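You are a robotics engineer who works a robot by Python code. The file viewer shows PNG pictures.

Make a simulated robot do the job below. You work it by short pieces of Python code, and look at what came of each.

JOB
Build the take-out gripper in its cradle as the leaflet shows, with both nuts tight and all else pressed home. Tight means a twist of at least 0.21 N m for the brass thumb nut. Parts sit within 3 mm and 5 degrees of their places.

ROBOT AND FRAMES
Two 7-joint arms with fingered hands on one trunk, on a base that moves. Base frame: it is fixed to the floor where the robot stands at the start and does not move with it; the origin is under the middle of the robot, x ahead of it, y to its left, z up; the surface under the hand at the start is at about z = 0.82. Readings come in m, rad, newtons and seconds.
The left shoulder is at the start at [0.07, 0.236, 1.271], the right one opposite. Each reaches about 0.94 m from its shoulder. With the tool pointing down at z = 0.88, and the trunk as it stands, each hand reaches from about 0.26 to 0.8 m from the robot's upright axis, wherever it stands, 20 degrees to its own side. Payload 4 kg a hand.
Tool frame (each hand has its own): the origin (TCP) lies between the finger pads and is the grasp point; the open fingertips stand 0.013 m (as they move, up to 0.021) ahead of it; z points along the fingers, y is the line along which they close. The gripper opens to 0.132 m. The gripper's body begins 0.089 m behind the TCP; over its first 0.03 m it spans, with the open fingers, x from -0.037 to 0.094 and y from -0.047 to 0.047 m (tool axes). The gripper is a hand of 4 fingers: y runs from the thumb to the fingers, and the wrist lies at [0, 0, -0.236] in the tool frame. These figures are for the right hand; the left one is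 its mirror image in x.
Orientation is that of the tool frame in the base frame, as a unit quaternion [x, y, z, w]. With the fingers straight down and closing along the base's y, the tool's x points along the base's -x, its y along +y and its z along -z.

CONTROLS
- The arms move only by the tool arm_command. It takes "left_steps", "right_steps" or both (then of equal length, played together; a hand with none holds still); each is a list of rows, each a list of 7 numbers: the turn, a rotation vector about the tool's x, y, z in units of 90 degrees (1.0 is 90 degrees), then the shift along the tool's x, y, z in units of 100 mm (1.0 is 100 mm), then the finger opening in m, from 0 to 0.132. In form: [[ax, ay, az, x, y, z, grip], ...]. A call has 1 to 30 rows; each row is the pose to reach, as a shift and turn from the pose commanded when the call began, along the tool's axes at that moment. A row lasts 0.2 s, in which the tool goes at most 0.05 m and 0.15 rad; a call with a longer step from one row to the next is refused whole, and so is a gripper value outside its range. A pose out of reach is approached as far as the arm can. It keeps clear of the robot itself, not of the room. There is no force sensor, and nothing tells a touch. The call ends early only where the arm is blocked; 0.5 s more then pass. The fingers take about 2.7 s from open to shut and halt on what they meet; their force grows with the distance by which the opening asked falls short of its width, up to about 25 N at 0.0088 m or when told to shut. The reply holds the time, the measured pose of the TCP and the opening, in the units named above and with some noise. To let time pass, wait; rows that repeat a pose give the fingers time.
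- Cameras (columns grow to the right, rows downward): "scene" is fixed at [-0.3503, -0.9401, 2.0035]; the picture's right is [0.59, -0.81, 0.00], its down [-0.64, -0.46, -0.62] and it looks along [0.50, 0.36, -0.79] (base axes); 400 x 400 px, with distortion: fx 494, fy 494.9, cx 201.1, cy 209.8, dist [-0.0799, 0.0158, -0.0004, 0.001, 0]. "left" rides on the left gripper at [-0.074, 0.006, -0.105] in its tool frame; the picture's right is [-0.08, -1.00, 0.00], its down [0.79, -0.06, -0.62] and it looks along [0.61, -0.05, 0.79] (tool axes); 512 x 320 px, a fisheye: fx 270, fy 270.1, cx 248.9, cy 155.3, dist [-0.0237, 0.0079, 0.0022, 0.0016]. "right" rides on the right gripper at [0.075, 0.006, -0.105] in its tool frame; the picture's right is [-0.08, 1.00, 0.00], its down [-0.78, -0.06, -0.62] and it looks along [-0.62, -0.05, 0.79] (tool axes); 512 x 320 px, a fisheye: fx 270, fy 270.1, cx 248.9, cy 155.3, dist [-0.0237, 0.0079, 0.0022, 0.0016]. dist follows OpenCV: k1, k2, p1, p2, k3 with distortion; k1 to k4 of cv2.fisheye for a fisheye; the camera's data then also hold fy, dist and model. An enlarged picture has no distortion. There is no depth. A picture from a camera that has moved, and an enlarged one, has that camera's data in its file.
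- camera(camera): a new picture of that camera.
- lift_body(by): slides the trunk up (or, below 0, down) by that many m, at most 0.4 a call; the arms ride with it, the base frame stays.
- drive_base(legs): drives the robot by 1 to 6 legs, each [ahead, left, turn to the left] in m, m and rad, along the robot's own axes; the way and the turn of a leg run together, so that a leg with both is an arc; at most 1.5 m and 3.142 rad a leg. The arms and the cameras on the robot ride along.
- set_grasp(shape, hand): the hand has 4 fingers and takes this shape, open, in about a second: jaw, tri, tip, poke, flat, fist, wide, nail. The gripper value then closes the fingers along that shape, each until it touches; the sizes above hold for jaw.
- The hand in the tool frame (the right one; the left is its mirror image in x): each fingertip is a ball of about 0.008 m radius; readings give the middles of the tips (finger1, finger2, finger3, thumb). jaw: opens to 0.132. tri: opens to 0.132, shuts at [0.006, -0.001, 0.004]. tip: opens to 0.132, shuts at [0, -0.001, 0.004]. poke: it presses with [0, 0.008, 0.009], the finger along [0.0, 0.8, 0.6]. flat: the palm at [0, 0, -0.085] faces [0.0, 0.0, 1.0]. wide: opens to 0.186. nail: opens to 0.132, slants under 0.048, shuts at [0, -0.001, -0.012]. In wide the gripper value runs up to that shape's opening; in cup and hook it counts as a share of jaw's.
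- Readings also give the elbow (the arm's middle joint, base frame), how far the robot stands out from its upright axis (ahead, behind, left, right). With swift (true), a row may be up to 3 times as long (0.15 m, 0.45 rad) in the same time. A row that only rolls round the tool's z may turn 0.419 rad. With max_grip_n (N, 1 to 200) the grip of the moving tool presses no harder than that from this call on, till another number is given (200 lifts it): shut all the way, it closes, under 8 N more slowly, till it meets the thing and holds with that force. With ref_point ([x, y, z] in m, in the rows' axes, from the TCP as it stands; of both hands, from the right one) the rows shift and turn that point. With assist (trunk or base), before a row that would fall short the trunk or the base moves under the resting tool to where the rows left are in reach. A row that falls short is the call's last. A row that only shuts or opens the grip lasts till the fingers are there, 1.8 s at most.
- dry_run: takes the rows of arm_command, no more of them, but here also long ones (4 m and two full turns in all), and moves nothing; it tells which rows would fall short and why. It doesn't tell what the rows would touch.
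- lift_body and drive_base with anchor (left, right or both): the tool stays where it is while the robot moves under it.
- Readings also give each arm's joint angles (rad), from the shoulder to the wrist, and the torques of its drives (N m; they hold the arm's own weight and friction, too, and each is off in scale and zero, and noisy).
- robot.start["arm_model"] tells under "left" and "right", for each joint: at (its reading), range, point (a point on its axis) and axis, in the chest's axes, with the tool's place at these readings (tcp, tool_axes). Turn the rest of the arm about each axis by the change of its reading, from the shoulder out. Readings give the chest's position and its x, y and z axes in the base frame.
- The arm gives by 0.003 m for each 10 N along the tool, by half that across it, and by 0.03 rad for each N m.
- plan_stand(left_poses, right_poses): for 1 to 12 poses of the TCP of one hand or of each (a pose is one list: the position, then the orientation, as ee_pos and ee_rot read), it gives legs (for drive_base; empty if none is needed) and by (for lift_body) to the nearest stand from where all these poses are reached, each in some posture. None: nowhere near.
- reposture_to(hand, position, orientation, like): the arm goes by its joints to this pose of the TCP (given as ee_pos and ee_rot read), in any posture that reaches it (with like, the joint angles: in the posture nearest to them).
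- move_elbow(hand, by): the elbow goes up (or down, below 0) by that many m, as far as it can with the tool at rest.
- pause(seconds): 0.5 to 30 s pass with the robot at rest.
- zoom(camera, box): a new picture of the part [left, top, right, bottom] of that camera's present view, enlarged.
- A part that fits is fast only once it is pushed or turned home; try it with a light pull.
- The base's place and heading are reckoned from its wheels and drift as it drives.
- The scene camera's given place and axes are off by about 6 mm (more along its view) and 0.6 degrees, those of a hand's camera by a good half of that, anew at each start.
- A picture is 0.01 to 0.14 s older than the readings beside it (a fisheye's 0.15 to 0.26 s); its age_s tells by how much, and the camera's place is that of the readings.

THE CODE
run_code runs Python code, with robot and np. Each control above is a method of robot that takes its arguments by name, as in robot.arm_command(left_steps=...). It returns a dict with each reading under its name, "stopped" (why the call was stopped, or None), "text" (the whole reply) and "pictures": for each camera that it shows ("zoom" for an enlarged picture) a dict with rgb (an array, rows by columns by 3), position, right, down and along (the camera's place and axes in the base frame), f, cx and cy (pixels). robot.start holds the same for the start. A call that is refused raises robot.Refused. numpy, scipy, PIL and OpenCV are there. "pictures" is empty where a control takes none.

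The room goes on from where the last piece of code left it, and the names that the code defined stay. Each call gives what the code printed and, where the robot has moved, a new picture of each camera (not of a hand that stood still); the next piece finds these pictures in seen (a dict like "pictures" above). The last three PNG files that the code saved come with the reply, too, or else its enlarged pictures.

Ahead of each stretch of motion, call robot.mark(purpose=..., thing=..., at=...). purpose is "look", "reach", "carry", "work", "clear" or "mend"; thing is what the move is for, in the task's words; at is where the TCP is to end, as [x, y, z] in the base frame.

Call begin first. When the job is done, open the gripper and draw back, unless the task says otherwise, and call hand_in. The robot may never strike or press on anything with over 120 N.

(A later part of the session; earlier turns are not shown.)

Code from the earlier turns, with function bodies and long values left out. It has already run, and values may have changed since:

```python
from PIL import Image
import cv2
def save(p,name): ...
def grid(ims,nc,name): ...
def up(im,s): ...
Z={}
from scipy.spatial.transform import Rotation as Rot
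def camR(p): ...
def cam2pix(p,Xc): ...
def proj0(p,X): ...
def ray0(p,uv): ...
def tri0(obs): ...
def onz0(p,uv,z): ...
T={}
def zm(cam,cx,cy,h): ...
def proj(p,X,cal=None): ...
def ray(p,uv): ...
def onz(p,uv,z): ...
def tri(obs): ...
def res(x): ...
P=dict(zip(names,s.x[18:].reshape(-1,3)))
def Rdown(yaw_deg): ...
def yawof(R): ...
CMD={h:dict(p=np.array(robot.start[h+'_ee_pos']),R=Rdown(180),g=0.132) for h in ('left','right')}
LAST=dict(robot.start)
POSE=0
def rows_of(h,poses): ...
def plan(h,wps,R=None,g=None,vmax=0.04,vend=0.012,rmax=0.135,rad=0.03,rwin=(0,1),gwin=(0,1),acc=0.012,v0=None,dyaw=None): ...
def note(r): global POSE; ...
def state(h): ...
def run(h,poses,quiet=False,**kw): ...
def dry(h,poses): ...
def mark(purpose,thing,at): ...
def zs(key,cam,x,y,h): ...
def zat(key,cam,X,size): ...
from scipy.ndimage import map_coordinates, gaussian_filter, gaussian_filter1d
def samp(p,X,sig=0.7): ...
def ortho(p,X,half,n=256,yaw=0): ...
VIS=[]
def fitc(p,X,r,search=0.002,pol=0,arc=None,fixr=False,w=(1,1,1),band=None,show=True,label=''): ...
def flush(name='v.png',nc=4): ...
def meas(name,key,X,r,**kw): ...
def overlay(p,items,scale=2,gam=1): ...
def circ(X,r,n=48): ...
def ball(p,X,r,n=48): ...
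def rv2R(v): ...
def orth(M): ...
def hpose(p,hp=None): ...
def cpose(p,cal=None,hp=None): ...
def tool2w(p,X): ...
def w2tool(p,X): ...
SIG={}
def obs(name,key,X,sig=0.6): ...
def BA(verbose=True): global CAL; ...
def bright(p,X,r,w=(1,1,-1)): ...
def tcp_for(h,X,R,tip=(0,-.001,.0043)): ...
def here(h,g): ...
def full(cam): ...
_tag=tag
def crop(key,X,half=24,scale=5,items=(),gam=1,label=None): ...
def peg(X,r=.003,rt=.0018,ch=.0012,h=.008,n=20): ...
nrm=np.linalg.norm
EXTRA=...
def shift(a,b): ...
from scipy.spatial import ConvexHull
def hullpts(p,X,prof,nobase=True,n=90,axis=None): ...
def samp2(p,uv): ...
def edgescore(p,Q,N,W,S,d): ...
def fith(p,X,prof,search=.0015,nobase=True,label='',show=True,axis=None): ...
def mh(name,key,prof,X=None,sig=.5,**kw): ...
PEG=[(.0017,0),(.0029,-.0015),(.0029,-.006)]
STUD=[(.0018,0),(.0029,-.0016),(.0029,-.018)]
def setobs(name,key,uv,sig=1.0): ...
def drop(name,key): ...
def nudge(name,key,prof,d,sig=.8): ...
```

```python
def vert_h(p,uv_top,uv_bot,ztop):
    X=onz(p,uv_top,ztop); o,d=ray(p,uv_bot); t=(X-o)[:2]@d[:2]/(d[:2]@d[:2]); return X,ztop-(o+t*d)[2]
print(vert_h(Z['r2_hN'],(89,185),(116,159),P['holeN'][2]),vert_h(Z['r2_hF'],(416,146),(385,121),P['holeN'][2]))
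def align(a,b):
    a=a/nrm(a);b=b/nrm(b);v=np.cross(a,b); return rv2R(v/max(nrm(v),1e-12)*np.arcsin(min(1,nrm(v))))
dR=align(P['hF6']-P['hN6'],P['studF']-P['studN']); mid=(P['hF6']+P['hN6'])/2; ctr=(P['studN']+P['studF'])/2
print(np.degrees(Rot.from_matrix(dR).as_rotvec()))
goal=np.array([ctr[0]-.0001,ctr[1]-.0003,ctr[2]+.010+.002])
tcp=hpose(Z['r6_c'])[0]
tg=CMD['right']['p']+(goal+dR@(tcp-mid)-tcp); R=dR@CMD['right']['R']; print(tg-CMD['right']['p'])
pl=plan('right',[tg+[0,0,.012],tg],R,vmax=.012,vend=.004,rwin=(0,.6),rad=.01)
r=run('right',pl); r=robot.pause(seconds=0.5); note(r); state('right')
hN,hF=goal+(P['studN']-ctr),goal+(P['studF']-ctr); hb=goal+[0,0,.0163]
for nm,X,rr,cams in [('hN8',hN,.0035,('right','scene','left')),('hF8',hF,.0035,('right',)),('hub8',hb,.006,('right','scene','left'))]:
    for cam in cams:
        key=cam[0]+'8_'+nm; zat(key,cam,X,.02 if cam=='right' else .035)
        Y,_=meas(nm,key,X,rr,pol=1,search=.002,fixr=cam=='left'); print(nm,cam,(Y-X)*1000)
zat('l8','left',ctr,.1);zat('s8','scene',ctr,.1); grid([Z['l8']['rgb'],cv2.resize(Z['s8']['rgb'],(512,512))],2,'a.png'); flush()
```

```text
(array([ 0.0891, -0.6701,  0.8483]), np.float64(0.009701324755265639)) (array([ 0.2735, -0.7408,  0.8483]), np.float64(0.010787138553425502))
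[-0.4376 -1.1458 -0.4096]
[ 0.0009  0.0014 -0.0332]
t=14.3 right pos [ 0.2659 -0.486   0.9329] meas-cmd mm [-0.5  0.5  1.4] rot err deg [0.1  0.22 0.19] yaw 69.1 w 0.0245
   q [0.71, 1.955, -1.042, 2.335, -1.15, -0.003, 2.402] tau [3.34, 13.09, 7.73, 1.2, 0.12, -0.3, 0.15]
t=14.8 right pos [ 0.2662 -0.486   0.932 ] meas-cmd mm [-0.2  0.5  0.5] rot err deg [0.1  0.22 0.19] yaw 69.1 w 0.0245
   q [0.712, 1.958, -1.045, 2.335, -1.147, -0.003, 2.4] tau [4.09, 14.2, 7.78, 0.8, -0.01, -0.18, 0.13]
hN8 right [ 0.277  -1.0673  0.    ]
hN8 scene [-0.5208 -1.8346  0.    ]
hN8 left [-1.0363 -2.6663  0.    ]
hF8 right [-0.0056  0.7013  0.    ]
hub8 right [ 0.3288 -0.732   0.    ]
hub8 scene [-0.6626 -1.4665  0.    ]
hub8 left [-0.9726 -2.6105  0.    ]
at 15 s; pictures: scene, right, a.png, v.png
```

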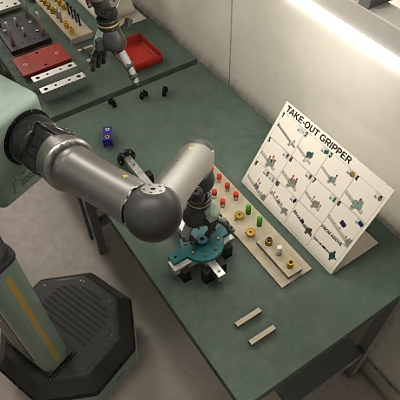

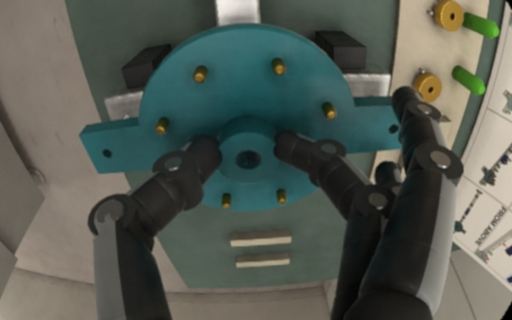

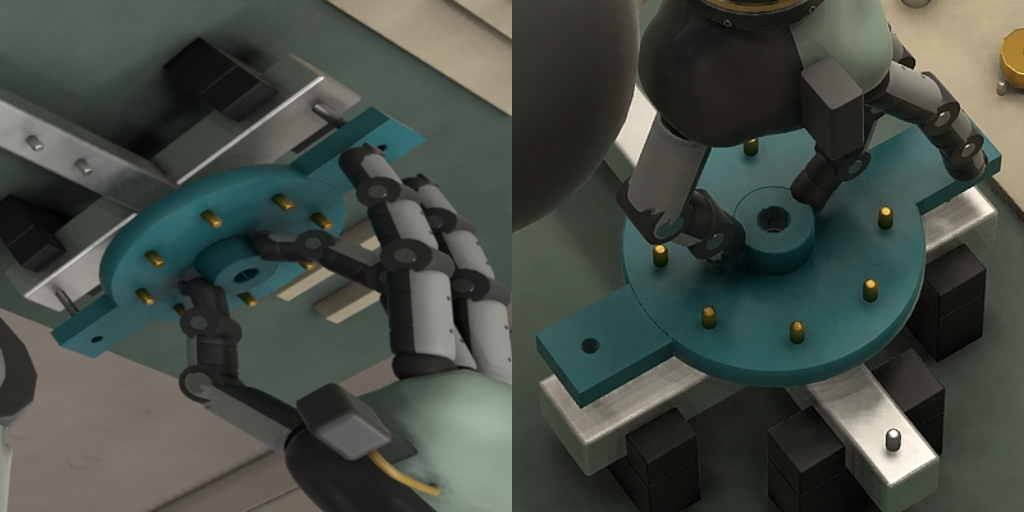

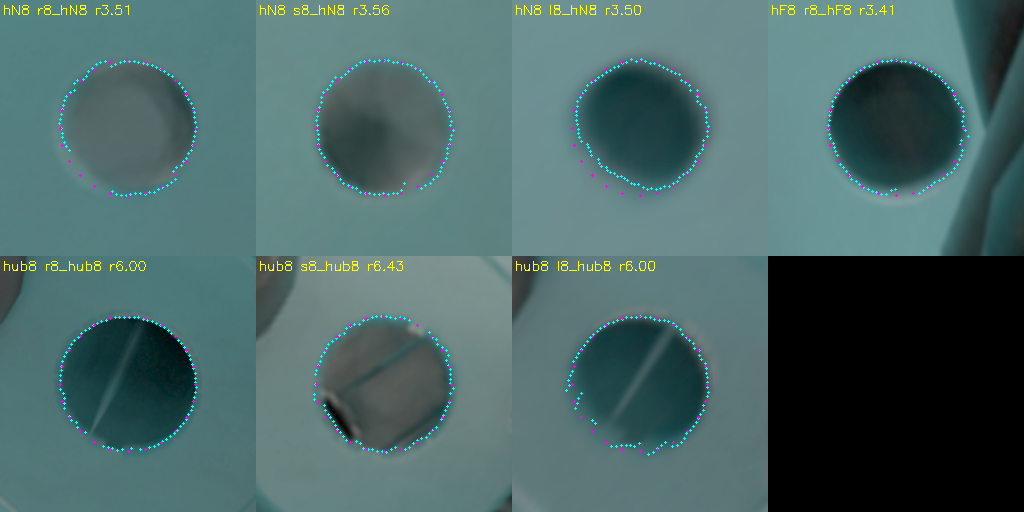

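```python
def K(cam,nm): return f'{cam[0]}{POSE}_{nm}'
def lm(cam,names,show=True,search=.0015):
    for nm in names:
        key=K(cam,nm); zat(key,cam,P[nm],.02 if cam=='right' else .035)
        if nm[0]=='p': mh(nm,key,PEG,search=search,show=show)
        elif nm.startswith('nut'): meas(nm,key,P[nm],.0033,pol=1,search=search,show=show)
        elif nm.startswith('stud'): mh(nm,key,STUD,search=search,show=show)
lm('left',['p1','p2','p3','p4','p5','p6','nut1','nut2'],search=.001); lm('right',['nut1','nut2'],search=.002); flush(nc=5)
def rigid(a,b):
    EXTRA.append((a+b,lambda *v:[(nrm(v[i]-v[j])-nrm(v[i+3]-v[j+3]))/5e-5 for i,j in((0,1),(0,2),(1,2))]+[(nrm((v[0]+v[1])/2-v[2])-nrm((v[3]+v[4])/2-v[5]))/5e-5]))
rigid(['holeN','holeF','hub'],['hN8','hF8','hub8']); SIG['hub8','s8_hub8']=1.5
BA(); print({k:P[k] for k in ('hub8','hN8','hF8','studN','studF')}); print((P['hN8']-P['studN'])*1000,(P['hF8']-P['studF'])*1000,(P['hub8']-(P['hN8']+P['hF8'])/2)*1000)
```

```text
cost 114.7 blocks 193 big []
scene [ 4.7 -3.3 13.1 -1.  -6.4 -7.7] +- [1.2 1.2 1.2 1.7 1.8 1.8]
left [ 1.3  0.7 -2.3  4.9 -2.  -3.3] +- [1.2 1.4 1.4 0.9 1.  1.1]
right [ 2.5 -3.5  4.9 -0.1 -4.4  0.9] +- [1.5 1.4 1.3 0.4 0.6 0.8]
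('right', 8) [-0.3 -1.   0.8 -0.4 -0.4  0.4]
('right', 6) [-0.8 -1.7 -0.  -0.6  0.6 -0.5]
('left', 8) [ 0.8  0.4  0.2 -0.1  0.   0.1]
('right', 8) [-0.3 -1.   0.8 -0.4 -0.4  0.4]
{'hub8': array([ 0.2638, -0.4897,  0.9333]), 'hN8': array([ 0.1847, -0.4598,  0.9171]), 'hF8': array([ 0.3431, -0.519 ,  0.9165]), 'studN': array([ 0.1855, -0.4576,  0.9049]), 'studF': array([ 0.3434, -0.5179,  0.9048])}
[-0.7505 -2.1847 12.2499] [-0.3195 -1.0178 11.7219] [-0.11   -0.3781 16.4739]
at 15 s; pictures: v.png
```

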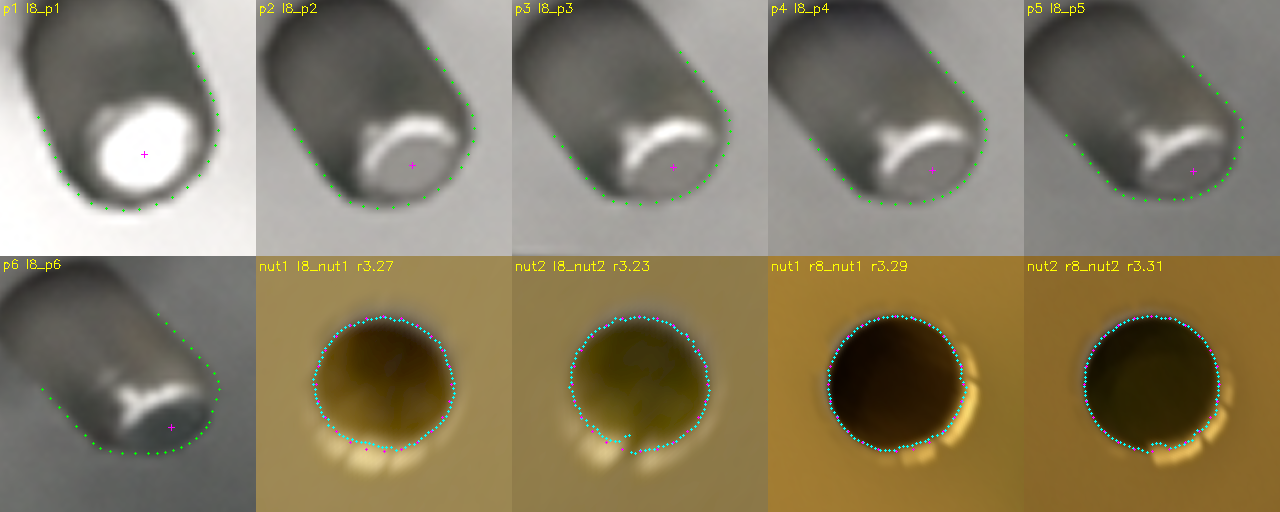

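```python
R=Rot.from_euler('z',-0.42,degrees=True).as_matrix()@CMD['right']['R']; p0=CMD['right']['p']+[.00045,.00135,0]
poses=[(p0+[0,0,-dz],R,0.0) for dz in (0,0.0005,.002,.004,.006,.008)]
r=run('right',poses)
def inhand(keys):
    for nm,key0,rr in keys:
        Xt=w2tool(Z[key0],P[nm]); f=full('right'); X=tool2w(f,Xt); key=K('right',nm); zat(key,'right',X,.02)
        Y,_=fitc(Z[key],X,rr,pol=1,search=.002,label=nm); print(nm,'slip in hand (seen)',np.round((Y-X)*1000,2),'z',round(X[2],4))
inhand([('hN8','r8_hN8',.0035),('hF8','r8_hF8',.0035),('hub8','r8_hub8',.006)])
for nm,rr in (('hN8',.0035),('hub8',.006)):
    X=P[nm]-[0,0,.008]; zat('tmp','scene',X,.035); Y,_=fitc(Z['tmp'],X,rr,pol=1,search=.003,label=nm); print(nm,(Y-X)*1000)
flush(nc=5)
```

```text
t=16.2 right pos [ 0.2655 -0.4846  0.9251] meas-cmd mm [-1.4  0.6  1.6] rot err deg [0.2  0.28 0.13] yaw 68.7 w 0.0245
   q [0.702, 1.941, -1.059, 2.328, -1.134, -0.023, 2.407] tau [3.71, 13.32, 8.25, 1.01, 0.04, -0.35, 0.19]
hN8 slip in hand (seen) [0.1  0.05 0.  ] z 0.9101
hF8 slip in hand (seen) [ 0.07 -0.01  0.  ] z 0.909
hub8 slip in hand (seen) [ 0.02 -0.02  0.  ] z 0.926
hN8 [1.098  2.2899 0.    ]
hub8 [0.6594 1.5832 0.    ]
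at 16 s; pictures: scene, right, v.png
```

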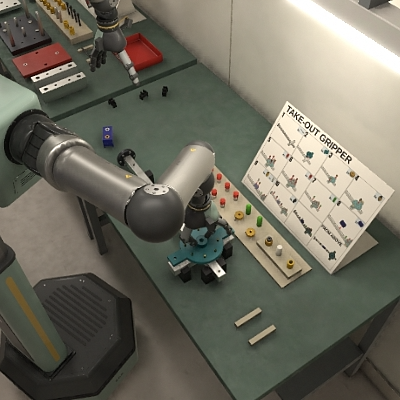

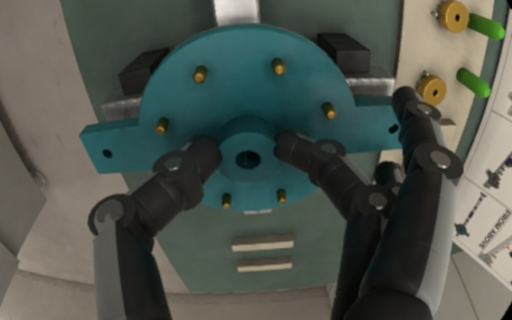

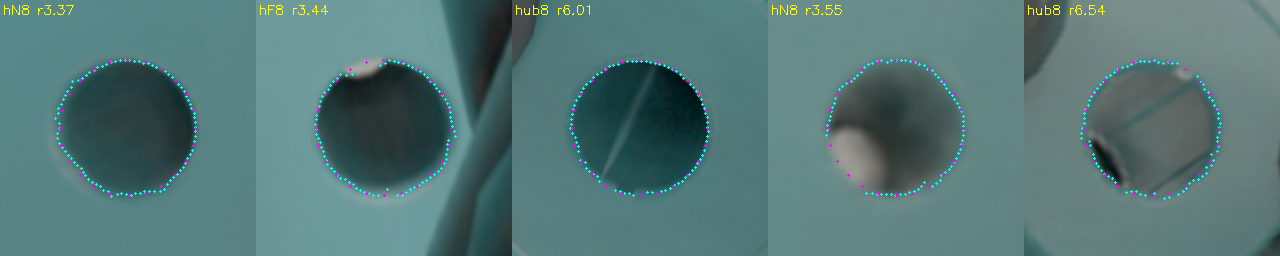

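```python
tg=CMD['right']['p']-[0,0,.021]
r=run('right',plan('right',[tg],vmax=.006,vend=.003))
inhand([('hub8','r8_hub8',.006)])
X=np.array([.2644,-.4877,.9053]); 
for cam in ('scene','left'):
    zat(K(cam,'hub'),cam,X,.035); print(fitc(Z[K(cam,'hub')],X,.006,pol=1,search=.003,label=cam))
zat('l10','left',ctr,.1);zat('s10','scene',ctr,.1); grid([Z['l10']['rgb'],cv2.resize(Z['s10']['rgb'],(512,512))],2,'a.png'); flush()
f=full('right')
def rayf(p,uv):
    x=(uv[0]-p['cx'])/p['f'];y=(uv[1]-p['cy'])/p['fy'];td=np.hypot(x,y);th=td;k=p['dist']
    for _ in range(8): th=td/(1+k[0]*th**2+k[1]*th**4+k[2]*th**6+k[3]*th**8)
    o,R=cpose(p); return o,R@np.array([x/td*np.sin(th),y/td*np.sin(th),np.cos(th)])
for nm,uv,x in [('fDIP',(330,149),.009),('fPIP',(377,200),.010),('tDIP',(172,162),.010),('tPIP',(108,209),.011),('sDIP',(424,109),.032),('sPIP',(440,160),.033)]:
    o,d=rayf(f,uv); o=w2tool(f,o); d=d@hpose(f)[1]; print(nm,o+d*(x-o[0])/d[0])
```

```text
t=17.2 right pos [ 0.2663 -0.4856  0.9058] meas-cmd mm [-0.6 -0.4  3.3] rot err deg [-0.18  0.02  0.13] yaw 68.6 w 0.0244
   q [0.677, 1.913, -1.101, 2.311, -1.089, -0.077, 2.396] tau [2.69, 13.0, 6.43, 1.85, 0.13, -0.05, 0.08]
hub8 slip in hand (seen) [-0.12 -0.08  0.  ] z 0.9067
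(array([ 0.2655, -0.488 ,  0.9053]), np.float64(0.006716860600723855))
(array([ 0.2619, -0.4903,  0.9053]), np.float64(0.006742859784231557))
fDIP [ 0.009   0.035  -0.0129]
fPIP [ 0.01    0.0449 -0.0445]
tDIP [ 0.01   -0.0319 -0.0159]
tPIP [ 0.011  -0.0522 -0.0431]
sDIP [ 0.032   0.0711 -0.0212]
sPIP [ 0.033   0.0577 -0.0525]
at 17 s; pictures: scene, right, a.png, v.png
```

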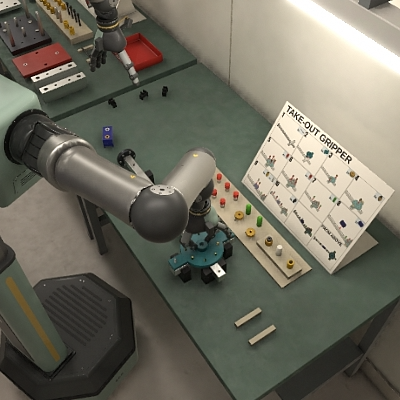

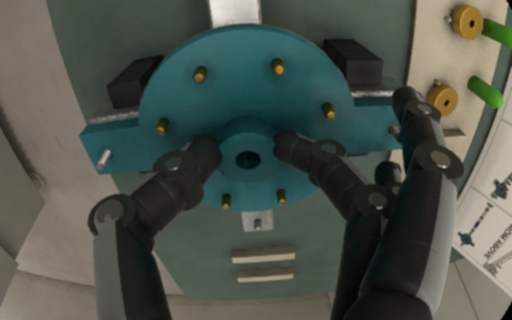

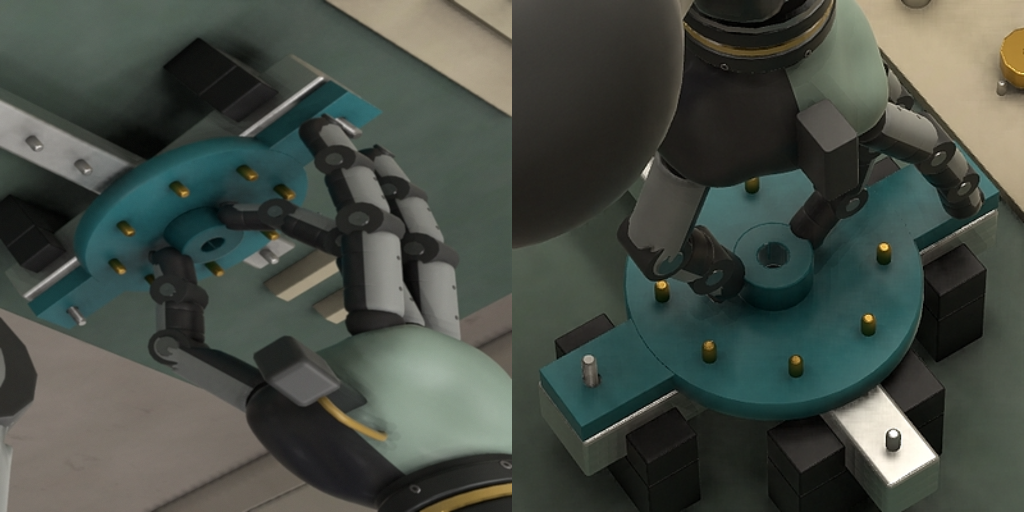

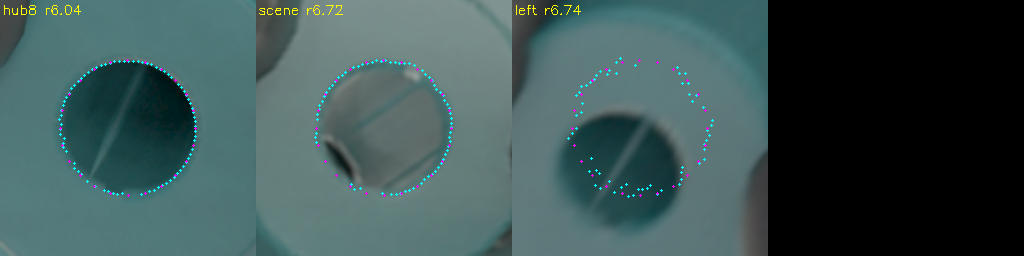

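```python
ims=[]
for nm in ('nut1','nut2'):
    for key in ('r8_'+nm,'l8_'+nm,'s6_'+nm):
        X=P[nm]; it=[(circ(X,.016),(0,255,0)),(circ(X-[0,0,.012],.016),(0,255,255))]
        im=overlay(Z[key],it,1); ims.append(cv2.resize(im,(420,420)))
grid(ims,3,'a.png')
zat('s10_tray','scene',np.array([.46,-.52,.84]),.2)
top=ortho(Z['s10_tray'],np.array([.46,-.50,.832]),.2,800); Image.fromarray(top).save('b.png')
print({k:P[k] for k in ('nut1','nut2','g1','g2','fit','white','yel','cupA4','cupB4','trayc1')})
```

```text
{'nut1': array([ 0.4508, -0.4935,  0.8454]), 'nut2': array([ 0.4161, -0.5552,  0.8454]), 'g1': array([ 0.4814, -0.5068,  0.8703]), 'g2': array([ 0.4617, -0.5581,  0.8702]), 'fit': array([ 0.4112, -0.6185,  0.8687]), 'white': array([ 0.3954, -0.6605,  0.8798]), 'yel': array([ 0.3776, -0.707 ,  0.8693]), 'cupA4': array([ 0.4577, -0.4284,  0.8602]), 'cupB4': array([ 0.5039, -0.4462,  0.8602]), 'trayc1': array([ 0.4864, -0.2675,  0.8315])}
at 17 s; pictures: a.png, b.png
```

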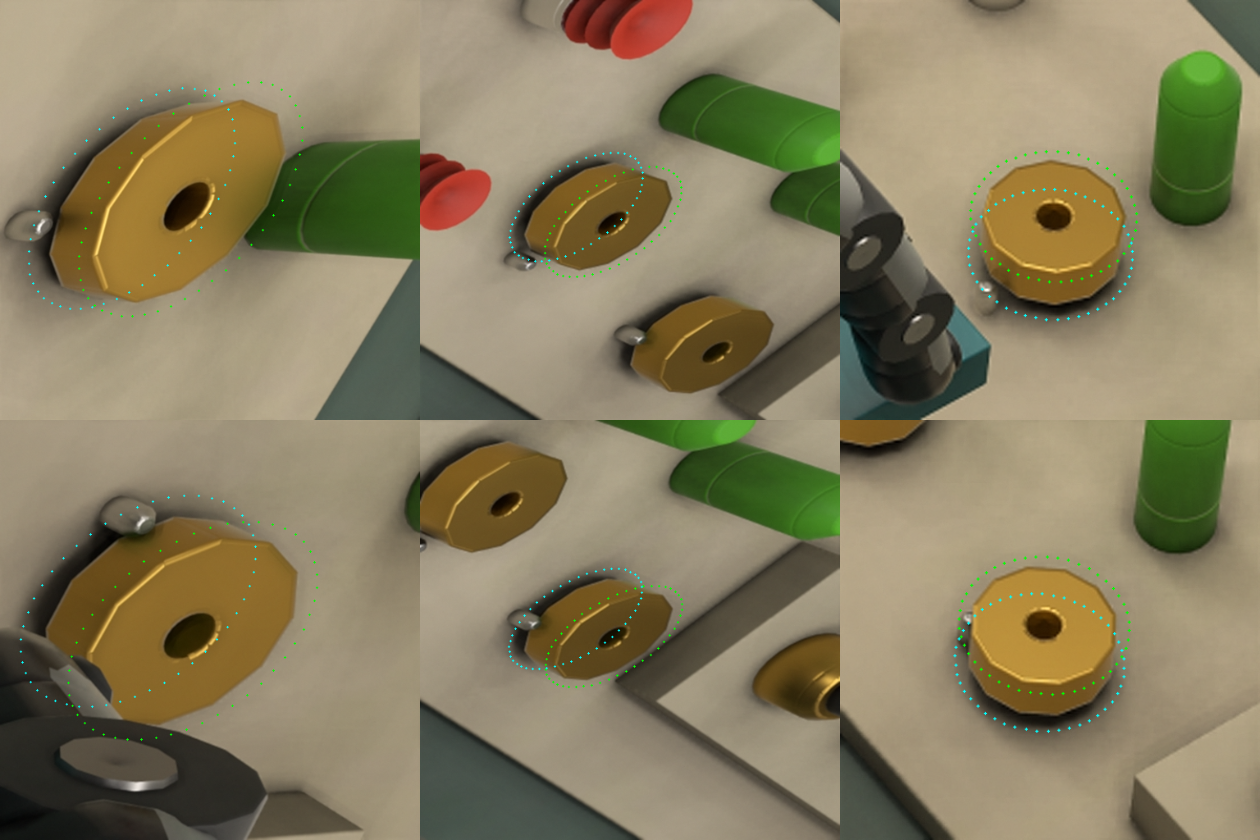

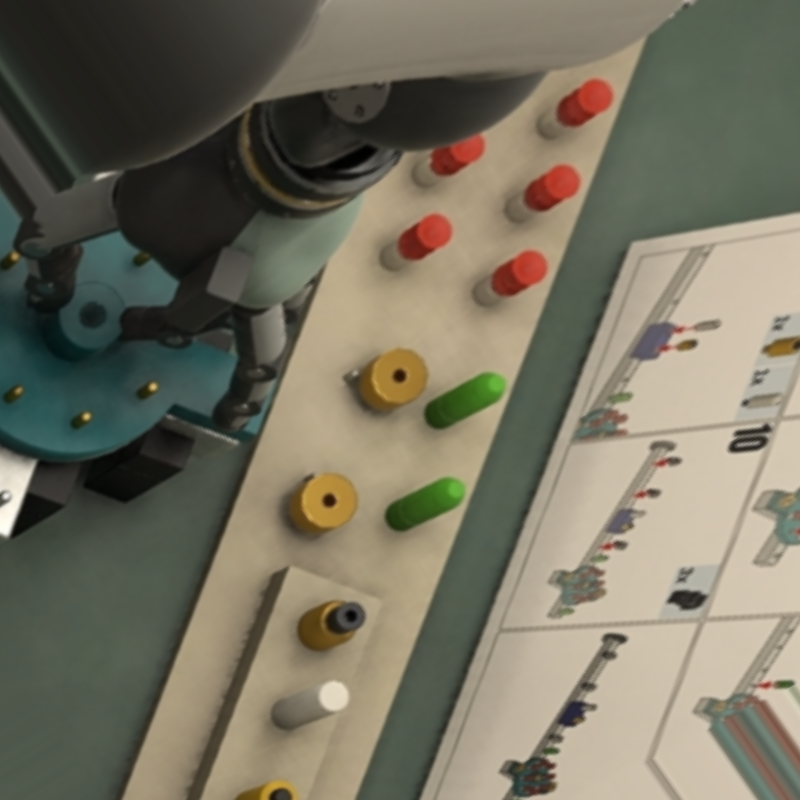

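```python
mark('clear','plate',CMD['right']['p']+[0,0,.04])
r=run('right',here('right',0.016)*3); print(r['right_fingertips'])
```

```text
t=18.0 right pos [ 0.2662 -0.4854  0.9058] meas-cmd mm [-0.7 -0.2  3.3] rot err deg [-0.18  0.02  0.03] yaw 68.6 w 0.0248
   q [0.677, 1.913, -1.101, 2.311, -1.087, -0.079, 2.396] tau [3.31, 12.97, 5.88, 2.18, -0.13, 0.13, 0.12]
[[0.0225, 0.0781, 0.0042], [-0.0001, 0.0191, 0.0048], [-0.024, 0.0785, 0.0038], [0.0005, -0.0208, 0.0027]]
at 18 s; pictures: scene
```

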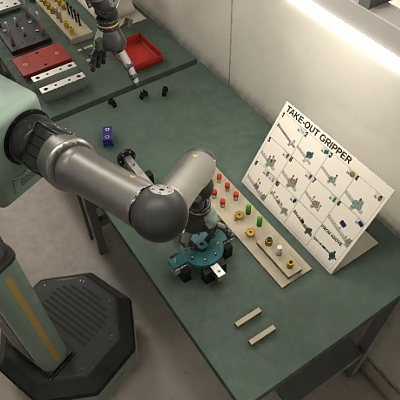

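```python
B0,e=tri([(Z['l0_cups'],(364,151)),(Z['r0_cups'],(110,438))]); print('leaflet corner',B0,e)
zs('s_leaf','scene',320,185,92); p=Z['s_leaf']; Image.fromarray(up(p['rgb'],2)).save('a.png')
U=(P['p1']-P['p7'])*[1,1,0]; U/=nrm(U); V=np.array([U[1],-U[0],0]); C0=(P['studN']+P['studF'])/2*[1,1,0]
def uv_(X): return np.round(np.array([(X-C0)@U,(X-C0)@V,X[2]])*1000,1)
def W_(u,v,z): return C0+U*u/1000+V*v/1000+[0,0,z/1000]
print('beam heading',np.degrees(np.arctan2(U[1],U[0])))
for k in P:
    if not k[-1] in '68' or k=='p6': print(k,uv_(P[k]))
print('B0',uv_(B0))
p=Z['s0_ins']; print('raised block',[uv_(onz(p,q,.8445)) for q in [(3,88),(115,24),(384,315),(271,384)]], vert_h(p,(3,88),(2,107),.8445))
p=Z['s0_cross']; print('crossbar',[uv_(onz(p,q,.879)) for q in [(6,243),(45,291),(374,104),(336,58)]])
print('posts',[uv_(onz(p,q,.879)) for q in [(76,278),(115,260),(132,283),(95,303),(189,276),(228,258),(249,281),(211,303)]])
```

```text
leaflet corner [ 0.5797 -0.4198  0.827 ] [0.1, 0.1]
beam heading 69.07131446354072
cupA1 [258.6 159.5 860.2]
cupA4 [124.5 159.4 860.2]
cupB1 [258.7 209.  860.2]
cupB4 [124.4 208.8 860.2]
nut1 [ 61.2 176.1 845.4]
nut2 [ -8.8 165.8 845.4]
g1 [ 59.8 209.4 870.3]
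g2 [  4.8 209.4 870.2]
fit [-69.7 183.8 868.7]
white [-114.6  184.   879.8]
yel [-164.3  184.   869.3]
p1 [388.1   0.  888.1]
p2 [288.6  -0.  888.1]
p3 [223.9  -0.  888.1]
p4 [184.1  -0.  888.1]
p5 [124.4  -0.  888.1]
p6 [ 84.3  -0.1 888. ]
p7 [-84.5   0.  888.2]
studN [ -0.  -84.5 904.9]
studF [  0.   84.5 904.8]
hub [-248.8   -0.1  864.3]
holeN [-248.8  -84.6  847.9]
holeF [-248.8   84.5  847.9]
cupA2 [213.9 159.4 860.2]
cupA3 [169.1 159.3 860.2]
cupB2 [213.7 208.9 860.2]
cupB3 [169.  208.8 860.2]
blkY [574.   -4.5 862. ]
blkW [607.7  12.8 862. ]
trayc1 [285.  128.7 831.5]
trayc2 [287.9 237.8 831.5]
B0 [176.1 270.2 827. ]
raised block [array([-45.7, 158.6, 844.5]), array([-46. , 208. , 844.5]), array([-189.9,  207.4,  844.5]), array([-189.3,  159.1,  844.5])] (array([ 0.3962, -0.5871,  0.8445]), np.float64(0.011493845054547647))
crossbar [array([ 15.1, -99. , 879. ]), array([-18.8, -97.6, 879. ]), array([-18.3,  98.6, 879. ]), array([ 16. ,  99.4, 879. ])]
posts [array([-20.9, -81.3, 879. ]), array([-22.9, -60.1, 879. ]), array([-38.5, -60.4, 879. ]), array([-37.9, -81.2, 879. ]), array([-50.6, -35.4, 879. ]), array([-52.7, -14. , 879. ]), array([-69.1, -12.9, 879. ]), array([-69.1, -35. , 879. ])]
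at 18 s; pictures: a.png
```

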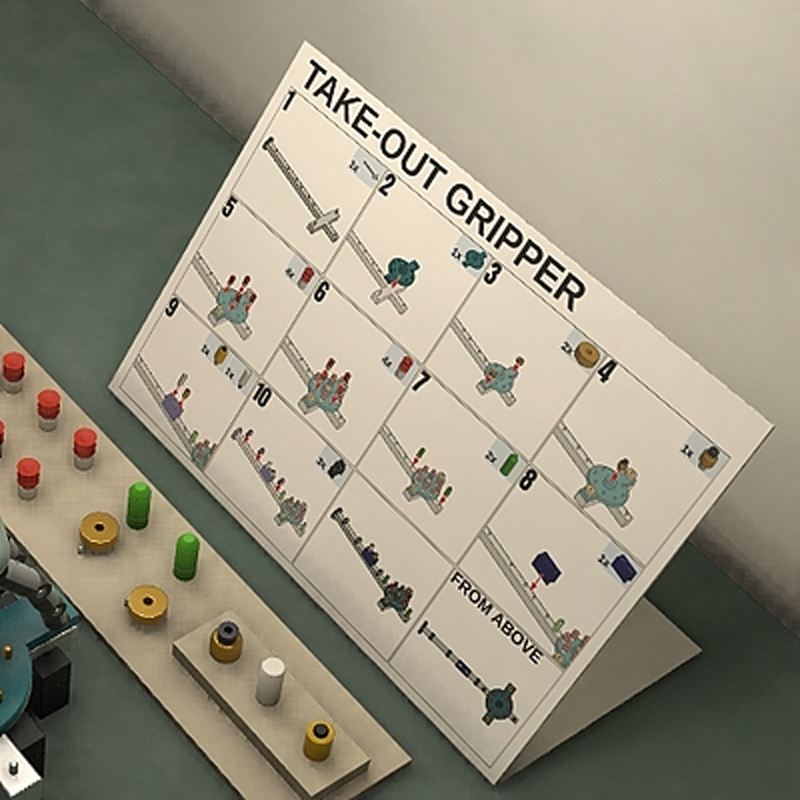

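```python
p=Z['s_leaf']; B1=onz(p,(495/2,785/2),.826); B0=onz(p,(109/2,388/2),.826); eb=(B1-B0)/nrm(B1-B0)
o,d=ray(p,(305/2,40/2)); T0=o+d*((B0-o)@eb)/(d@eb); o,d=ray(p,(774/2,428/2)); T1=o+d*((B1-o)@eb)/(d@eb)
print(uv_(B0),uv_(B1),uv_(T0),uv_(T1))
def panel(r,c,n=500):
    a0,a1=.02+c*.24,.02+(c+1)*.24; b0,b1=.87-r*.282,.87-(r+1)*.282
    a=np.linspace(a0,a1,n)[None,:,None]; b=np.linspace(b0,b1,int(n*.85))[:,None,None]
    X=(1-b)*((1-a)*B0+a*B1)+b*((1-a)*T0+a*T1); zat('tmp','scene',X.mean((0,1)),.085); q=Z['tmp']; q['sm']=q['rgb'].astype(np.float32); return samp(q,X).astype(np.uint8)
grid([panel(1,0,600),panel(1,1,600),panel(1,2,600),panel(1,3,600)],2,'a.png')
grid([panel(2,0,600),panel(2,1,600),panel(2,2,600),panel(2,3,600)],2,'b.png')
```

```text
[175.7 270.8 826. ] [-241.9  272.3  826. ] [ 176.3  419.4 1086.4] [-241.4  421.8 1082.9]
at 18 s; pictures: a.png, b.png
```

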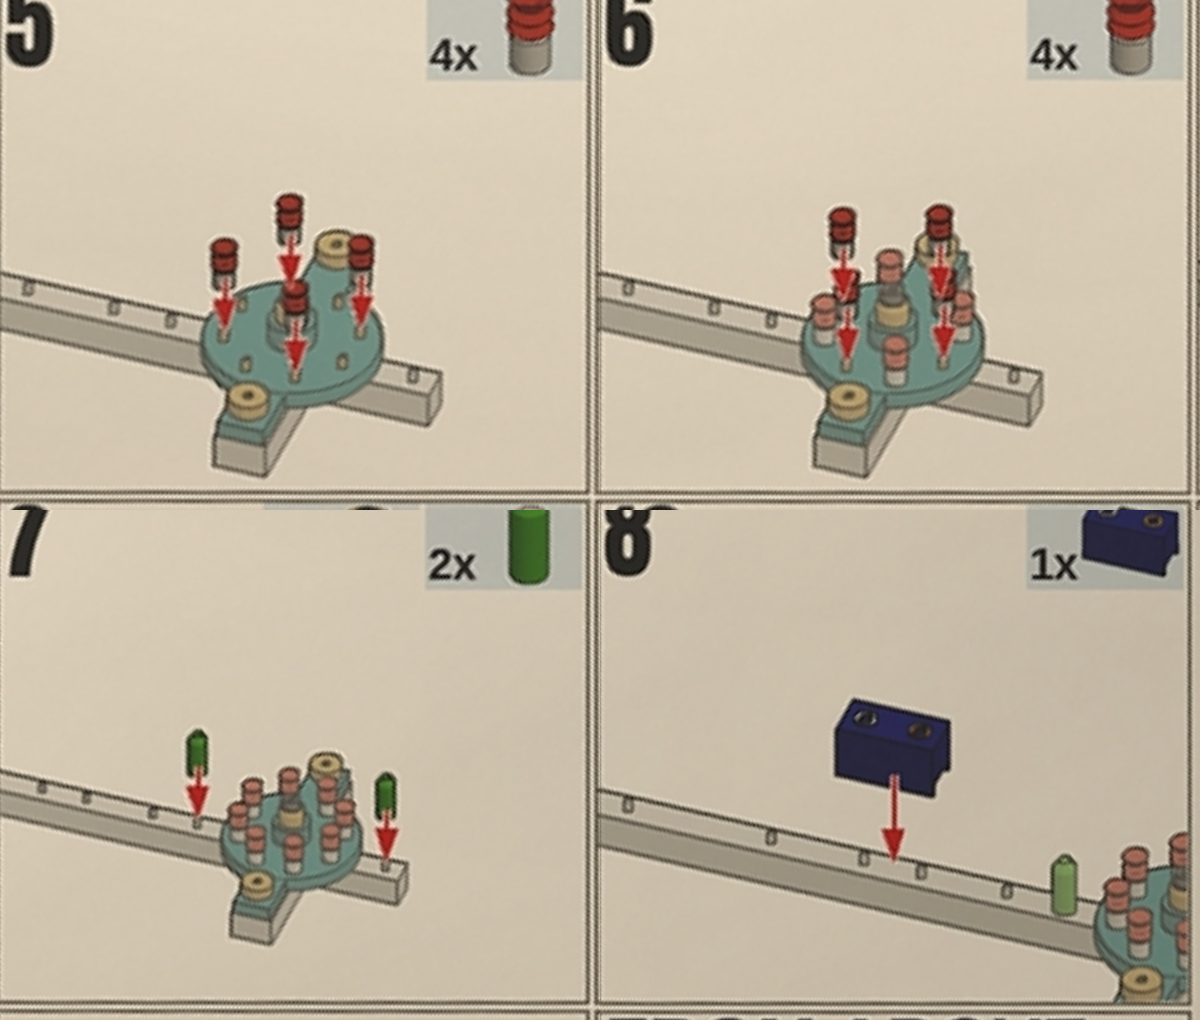

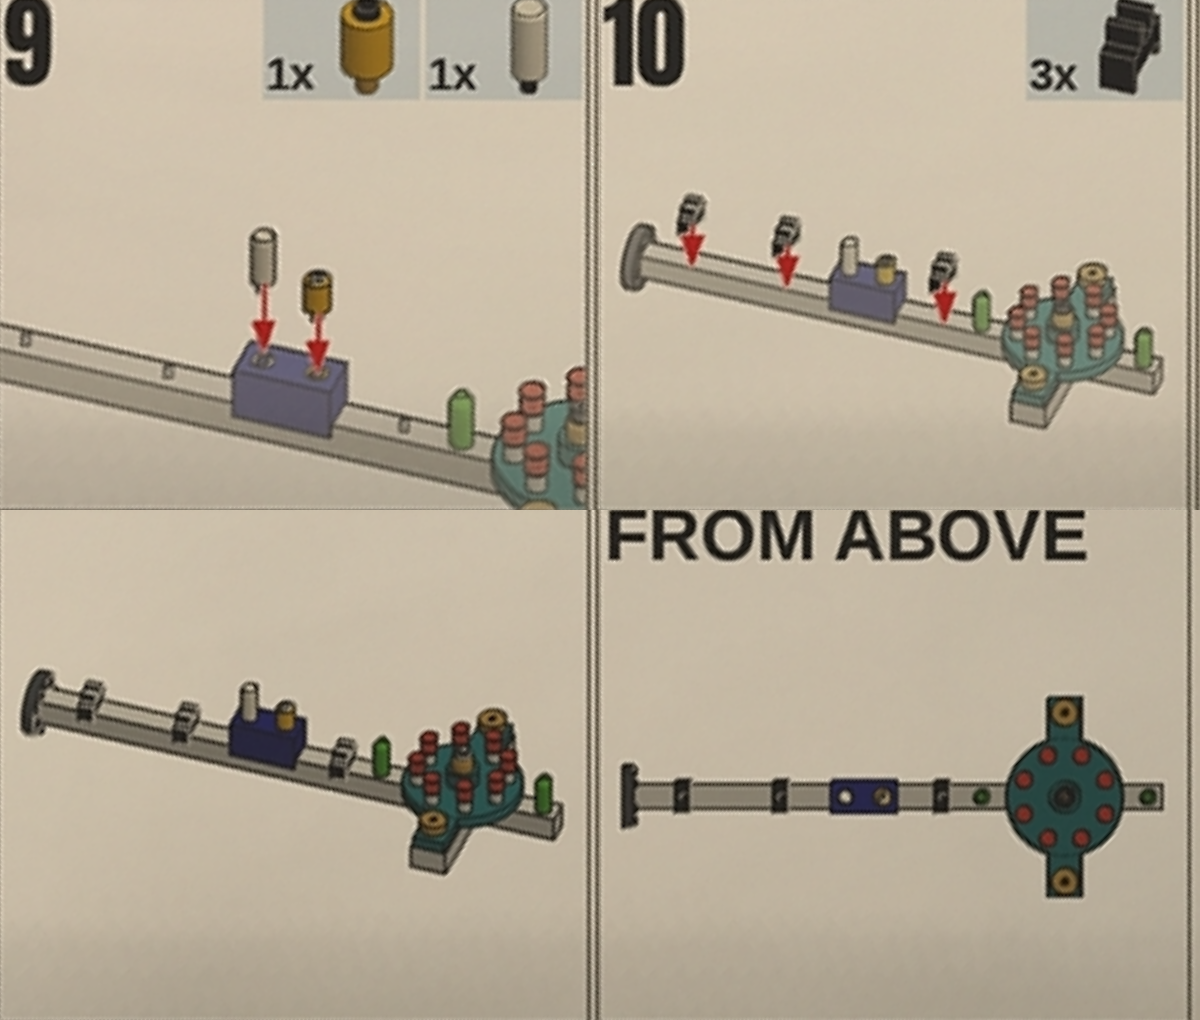

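```python
CYL={}; BOX={}
def cyl(nm,X,r,top=None): q=uv_(X); CYL[nm]=(q[0],q[1],r,q[2] if top is None else top)
for k in P:
    if k.startswith('cup'): cyl(k,P[k],7.5)
    if k in ('g1','g2','white'): cyl(k,P[k],8)
    if k in ('nut1','nut2'): cyl(k,P[k],14)
    if k in ('fit','yel'): cyl(k,P[k],10)
    if k[0]=='p' or k.startswith('stud'): cyl(k,P[k],3)
cyl('pin1',tri([(Z['r0_nuts'],(427,208)),(Z['l0_nuts'],(93,302))])[0],2.5); cyl('pin2',tri([(Z['r0_nuts'],(213,145)),(Z['l0_nuts'],(158,347))])[0],2.5); print(CYL['pin1'],CYL['pin2'])
CYL['disc']=(0,0,59,889); CYL['hub']=(0,0,15.7,905.3)
for i in range(8): a=np.radians(22.5+45*i); CYL['q%d'%i]=(44.5*np.cos(a),44.5*np.sin(a),3,898)
BOX.update(table=(-500,800,-130,600,826),tray=(-200,288,128,238,832.5),rack=(-190,-45,158,208,844.5),beam=(-100,420,-12.5,12.5,879),tab=(-18,18,-100,100,889),
  post1=(-39,39,-82,-60,879),post2=(-39,39,60,82,879),post3=(-70,-50,-36,36,879),post4=(310,335,-36,36,879),flange=(420,434,-33,33,900))
def handpts(w,spare=True):
    h=w/2; caps=[]
    f=np.array([0,h+.007,.0048]); t=np.array([0,-h-.009,.003])
    caps+=[(f,f+[0,.016,-.018],.008,.0105),(f+[0,.016,-.018],f+[0,.026,-.049],.0105,.012),(t,t+[0,-.011,-.019],.009,.0115),(t+[0,-.011,-.019],t+[0,-.031,-.046],.0115,.013)]
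    if spare:
      for x in (-.023,.023):
        for a,b,c in [((.078,.004),(.071,-.021),(.058,-.0525)),((.091,-.003),(.08,-.027),(.062,-.056)),((.103,-.013),(.087,-.034),(.065,-.06))]:
            caps+=[(np.r_[x,a],np.r_[x,b],.008,.0105),(np.r_[x,b],np.r_[x,c],.0105,.012)]
    S=[np.r_[a+(b-a)*s,ra+(rb-ra)*s] for a,b,ra,rb in caps for s in np.linspace(0,1,6)]
    S+=[[.075,0,-.105,.025],[0,0,-.125,.05]]
    return np.array(S)
def clear(p,R,w,skip=(),hand='right',top=3):
    S=handpts(w); S[:,0]*=1 if hand=='right' else -1
    X=p+S[:,:3]@R.T; q=np.stack([(X-C0)@U,(X-C0)@V,X[:,2]],1)*1000; rr=S[:,3]*1000; out={}
    def d2(a,b): return np.where((a>0)|(b>0),np.hypot(np.maximum(a,0),np.maximum(b,0)),np.maximum(a,b))
    for k,(u,v,r,zt) in CYL.items():
        if k not in skip: out[k]=(d2(np.hypot(q[:,0]-u,q[:,1]-v)-r,q[:,2]-zt)-rr).min()
    for k,(u0,u1,v0,v1,zt) in BOX.items():
        if k not in skip: out[k]=(d2(d2(np.maximum(u0-q[:,0],q[:,0]-u1),np.maximum(v0-q[:,1],q[:,1]-v1)),q[:,2]-zt)-rr).min()
    dl=-((q[:,1]-271)*.868-(q[:,2]-826)*.497); out['leaflet']=(d2(np.maximum(-243-q[:,0],q[:,0]-177),dl)-rr).min()
    return [(k,round(float(v),1)) for k,v in sorted(out.items(),key=lambda kv:kv[1])[:top]]
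def scan(X,w,skip,step=10,lim=2):
    for yaw in range(0,360,step):
        R=Rdown(yaw); c=clear(np.array(X)-R@np.array([0,-.001,.0043]),R,w,skip,top=2)
        if c[0][1]>lim: print(yaw,c,end='; ')
    print()
def pathclear(poses,skip=(),hand='right'):
    c=[(clear(p,R,max(g,.012),skip,hand,1)[0],i) for i,(p,R,g) in enumerate(poses)]; print('path clearance',sorted(c,key=lambda a:a[0][1])[:3],'of',len(poses))
scan([*P['nut1'][:2],.8418],.036,('nut1','tray'),5); scan([*P['nut2'][:2],.8418],.036,('nut2','tray','nut1'),5)
print('on studs'); scan(W_(0,84.5,899),.036,('studF','tab')); scan(W_(0,-84.5,899),.036,('studN','tab'))
```

```text
(np.float64(59.8), np.float64(159.6), 2.5, np.float64(835.5)) (np.float64(4.8), np.float64(159.3), 2.5, np.float64(835.8))
170 [('cupA4', 2.9), ('cupA3', 4.2)]; 205 [('cupA4', 3.1), ('g2', 4.2)]; 210 [('g1', 2.2), ('table', 7.3)]; 
40 [('tab', 3.0), ('rack', 6.1)]; 125 [('g1', 2.5), ('rack', 5.7)]; 195 [('pin2', 2.6), ('rack', 3.1)]; 295 [('g2', 2.1), ('post2', 5.6)]; 300 [('g2', 5.7), ('table', 7.3)]; 305 [('rack', 5.6), ('table', 7.3)]; 
on studs
0 [('post2', 12.3), ('disc', 14.0)]; 10 [('disc', 10.2), ('post2', 12.3)]; 20 [('disc', 7.0), ('post2', 12.3)]; 30 [('disc', 4.5), ('q1', 9.6)]; 40 [('disc', 3.0), ('q1', 7.1)]; 50 [('disc', 2.4), ('q1', 6.6)]; 60 [('disc', 2.3), ('q1', 8.1)]; 70 [('disc', 2.3), ('q2', 10.6)]; 80 [('disc', 2.3), ('q2', 7.7)]; 90 [('disc', 2.5), ('q2', 6.5)]; 100 [('disc', 3.2), ('q2', 7.4)]; 110 [('disc', 4.9), ('q2', 10.2)]; 120 [('disc', 7.5), ('post2', 12.3)]; 130 [('disc', 10.9), ('post2', 12.3)]; 140 [('post2', 12.3), ('disc', 14.7)]; 150 [('post2', 12.3), ('disc', 18.8)]; 160 [('post2', 11.6), ('disc', 22.5)]; 170 [('post2', 11.5), ('disc', 18.3)]; 180 [('disc', 10.4), ('post2', 11.5)]; 190 [('disc', 2.5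), ('q0', 5.5)]; 310 [('disc', 3.2), ('q3', 8.0)]; 320 [('post2', 11.5), ('post3', 12.3)]; 330 [('post2', 11.5), ('post3', 16.7)]; 340 [('post2', 11.7), ('disc', 22.1)]; 350 [('post2', 12.3), ('disc', 18.0)]; 
0 [('disc', 10.4), ('post1', 11.5)]; 10 [('disc', 2.5), ('q4', 5.5)]; 130 [('disc', 3.2), ('q7', 8.0)]; 140 [('post1', 11.5), ('disc', 12.4)]; 150 [('post1', 11.5), ('disc', 19.1)]; 160 [('post1', 11.7), ('disc', 22.1)]; 170 [('post1', 12.3), ('disc', 18.0)]; 180 [('post1', 12.3), ('disc', 14.0)]; 190 [('disc', 10.2), ('post1', 12.3)]; 200 [('disc', 7.0), ('post1', 12.3)]; 210 [('disc', 4.5), ('q5', 9.6)]; 220 [('disc', 3.0), ('q5', 7.1)]; 230 [('disc', 2.4), ('q5', 6.6)]; 240 [('disc', 2.3), ('q5', 8.1)]; 250 [('disc', 2.3), ('q6', 10.6)]; 260 [('disc', 2.3), ('q6', 7.7)]; 270 [('disc', 2.5), ('q6', 6.5)]; 280 [('disc', 3.2), ('q6', 7.4)]; 290 [('disc', 4.9), ('q6', 10.2)]; 300 [('disc', 7.5), ('post1', 12.3)]; 310 [('disc', 10.9), ('post1', 12.3)]; 320 [('post1', 12.3), ('disc', 14.7)]; 330 [('post1', 12.3), ('disc', 18.8)]; 340 [('post1', 11.6), ('disc', 22.5)]; 350 [('post1', 11.5), ('post3', 15.3)];
at 18 s; pictures: none, as the robot has not moved
```

```python
SHAPE={'right':'tip','left':'jaw'}
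_hp_tip=handpts
def handpts(w,over=.008):
    if SHAPE['right']=='tip': return _hp_tip(w)
    S=list(_hp_tip(w,spare=False))
    for x in (-.023,.023):
        for y in (w/2+.007,max(.008,w/2+.007-over)):
            f=np.array([x,y,.0048])
            for a,b,ra,rb in [(f,f+[0,.016,-.018],.008,.0105),(f+[0,.016,-.018],f+[0,.026,-.049],.0105,.012)]:
                S+=[np.r_[a+(b-a)*s,ra+(rb-ra)*s] for s in np.linspace(0,1,6)]
    return np.array(S)
p0=CMD['right']['p'].copy()
poses=[(p0+[0,0,.002],CMD['right']['R'],0.042)]*1
r=run('right',[(p0,CMD['right']['R'],0.042)]+[(p0+[0,0,dz],CMD['right']['R'],0.044) for dz in (.003,.012,.028,.045,.056,.06)]); print(r['right_fingertips'])
r=robot.set_grasp(shape='jaw',hand='right'); note(r); SHAPE['right']='jaw'; CMD['right']['g']=.132; state('right'); print(r['right_fingertips'])
scan([*P['nut1'][:2],.8418],.036,('nut1','tray'),5); scan([*P['nut2'][:2],.8418],.036,('nut2','tray','nut1'),5)
print('on studs'); scan(W_(0,84.5,899),.036,('studF','tab','disc'),15,-9)
```

```text
t=21.1 right pos [ 0.2662 -0.4858  0.9651] meas-cmd mm [-0.7 -0.6  2.6] rot err deg [-0.27 -0.04  0.13] yaw 68.6 w 0.0436
   q [0.73, 1.997, -0.956, 2.365, -1.21, 0.075, 2.433] tau [2.65, 11.91, 7.13, 0.14, 0.01, -0.26, 0.15]
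[[0.0232, 0.1031, -0.0119], [-0.0007, 0.0308, 0.0047], [-0.0226, 0.1038, -0.0118], [0.0001, -0.0313, 0.0032]]
t=22.0 right pos [ 0.2661 -0.4857  0.965 ] meas-cmd mm [-0.8 -0.5  2.5] rot err deg [-0.27 -0.04  0.13] yaw 68.6 w 0.1322
   q [0.728, 1.997, -0.956, 2.365, -1.21, 0.073, 2.433] tau [3.04, 12.63, 7.12, 0.2, 0.02, -0.2, 0.14]
[[0.0222, 0.0755, 0.0047], [-0.0003, 0.0723, 0.0058], [-0.0233, 0.0749, 0.0044], [0.0, -0.0733, 0.0052]]
160 [('cupA4', 3.6), ('cupB4', 4.2)]; 165 [('cupB4', 4.9), ('cupA4', 5.6)]; 170 [('cupA4', 4.4), ('cupB4', 6.7)]; 175 [('g2', 3.7), ('cupA4', 4.1)]; 285 [('g1', 3.1), ('pin1', 5.4)]; 290 [('pin1', 4.9), ('g1', 5.7)]; 295 [('pin1', 4.3), ('nut2', 5.9)]; 300 [('pin1', 3.9), ('nut2', 5.6)]; 305 [('pin1', 3.7), ('nut2', 5.9)]; 310 [('pin1', 3.8), ('nut2', 6.8)]; 315 [('pin1', 4.1), ('table', 7.3)]; 320 [('pin1', 4.6), ('table', 7.3)]; 325 [('g2', 4.0), ('pin1', 5.4)]; 
195 [('pin2', 2.6), ('rack', 3.1)]; 200 [('tab', 2.4), ('pin2', 3.1)]; 
on studs
0 [('post2', 11.5), ('q2', 18.4)]; 15 [('post2', 11.5), ('q1', 15.6)]; 30 [('q1', 9.6), ('post2', 11.6)]; 45 [('q1', 6.6), ('post2', 12.3)]; 60 [('q1', 8.1), ('post2', 12.3)]; 75 [('q2', 8.9), ('post2', 12.3)]; 90 [('q2', 6.5), ('post2', 12.3)]; 105 [('q2', 8.6), ('post2', 11.8)]; 120 [('post2', 11.5), ('q2', 14.2)]; 135 [('post2', 11.5), ('q1', 20.0)]; 150 [('post2', 11.5), ('q1', 12.9)]; 165 [('q1', 7.4), ('post2', 11.5)]; 180 [('q1', 1.1), ('post2', 11.5)]; 195 [('q1', -0.2), ('post2', 11.5)]; 210 [('q1', 5.2), ('q2', 6.7)]; 225 [('q2', 0.3), ('q1', 4.4)]; 240 [('q2', 0.1), ('q1', 6.3)]; 255 [('q1', 0.8), ('q2', 6.3)]; 270 [('q1', -0.5), ('q2', 4.4)]; 285 [('q1', 5.3), ('q2', 6.8)]; 300 [('q2', 0.3), ('q1', 10.8)]; 315 [('q2', 0.0), ('post2', 11.5)]; 330 [('q2', 6.3), ('post2', 11.5)]; 345 [('post2',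 11.5), ('q2', 11.6)];
at 22 s; pictures: scene, right
```

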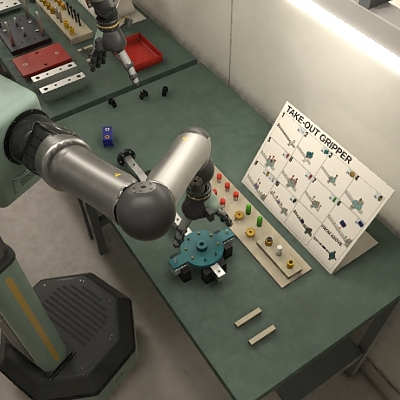

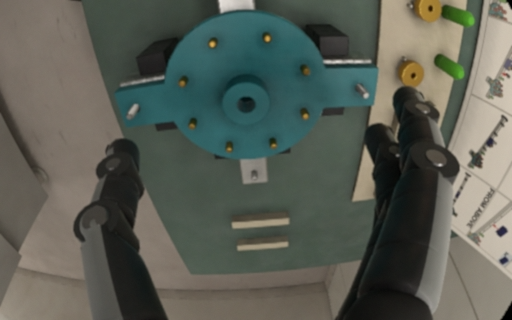

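```python
CTR=W_(0,0,905.3)
ims=[zat(K('right','pl'),'right',CTR,.075),cv2.resize(zat(K('scene','pl'),'scene',CTR,.11),(512,512)),zat(K('left','pl'),'left',CTR,.11),zat(K('right','tabF'),'right',W_(0,84.5,890),.03)]
grid(ims,2,'a.png')
for cam in ('right','scene','left'):
    key=K(cam,'hubP'); zat(key,cam,CTR,.025 if cam=='right' else .035); print(cam,meas('hubP',key,CTR,.0156,search=.002,arc=(70,290)))
STUD=[(.0018,0),(.0029,-.0016),(.0029,-.011)]
lm('right',['studN','studF','p7','nut1','nut2']); lm('left',['p1','p2','p3','p4','p5','p6','nut1','nut2'],search=.001,show=False)
flush('b.png',4)
QP=[(.0017,0),(.0027,-.0015),(.0027,-.006)]
for i in range(8):
    a=np.radians(22.5+45*i); X=W_(44.5*np.cos(a),44.5*np.sin(a),898)
    for cam in ('right','scene','left'):
        key=K(cam,'q%d'%i); zat(key,cam,X,.02 if cam=='right' else .035); mh('q%d'%i,key,QP,X=X,search=.002,sig=.7)
flush('c.png',6)
```

```text
right (array([ 0.2636, -0.4899,  0.9053]), np.float64(0.015772593452303137))
scene (array([ 0.2653, -0.4877,  0.9053]), np.float64(0.015589068848827119))
left (array([ 0.2633, -0.4899,  0.9053]), np.float64(0.015641426393301648))
at 22 s; pictures: a.png, b.png, c.png
```

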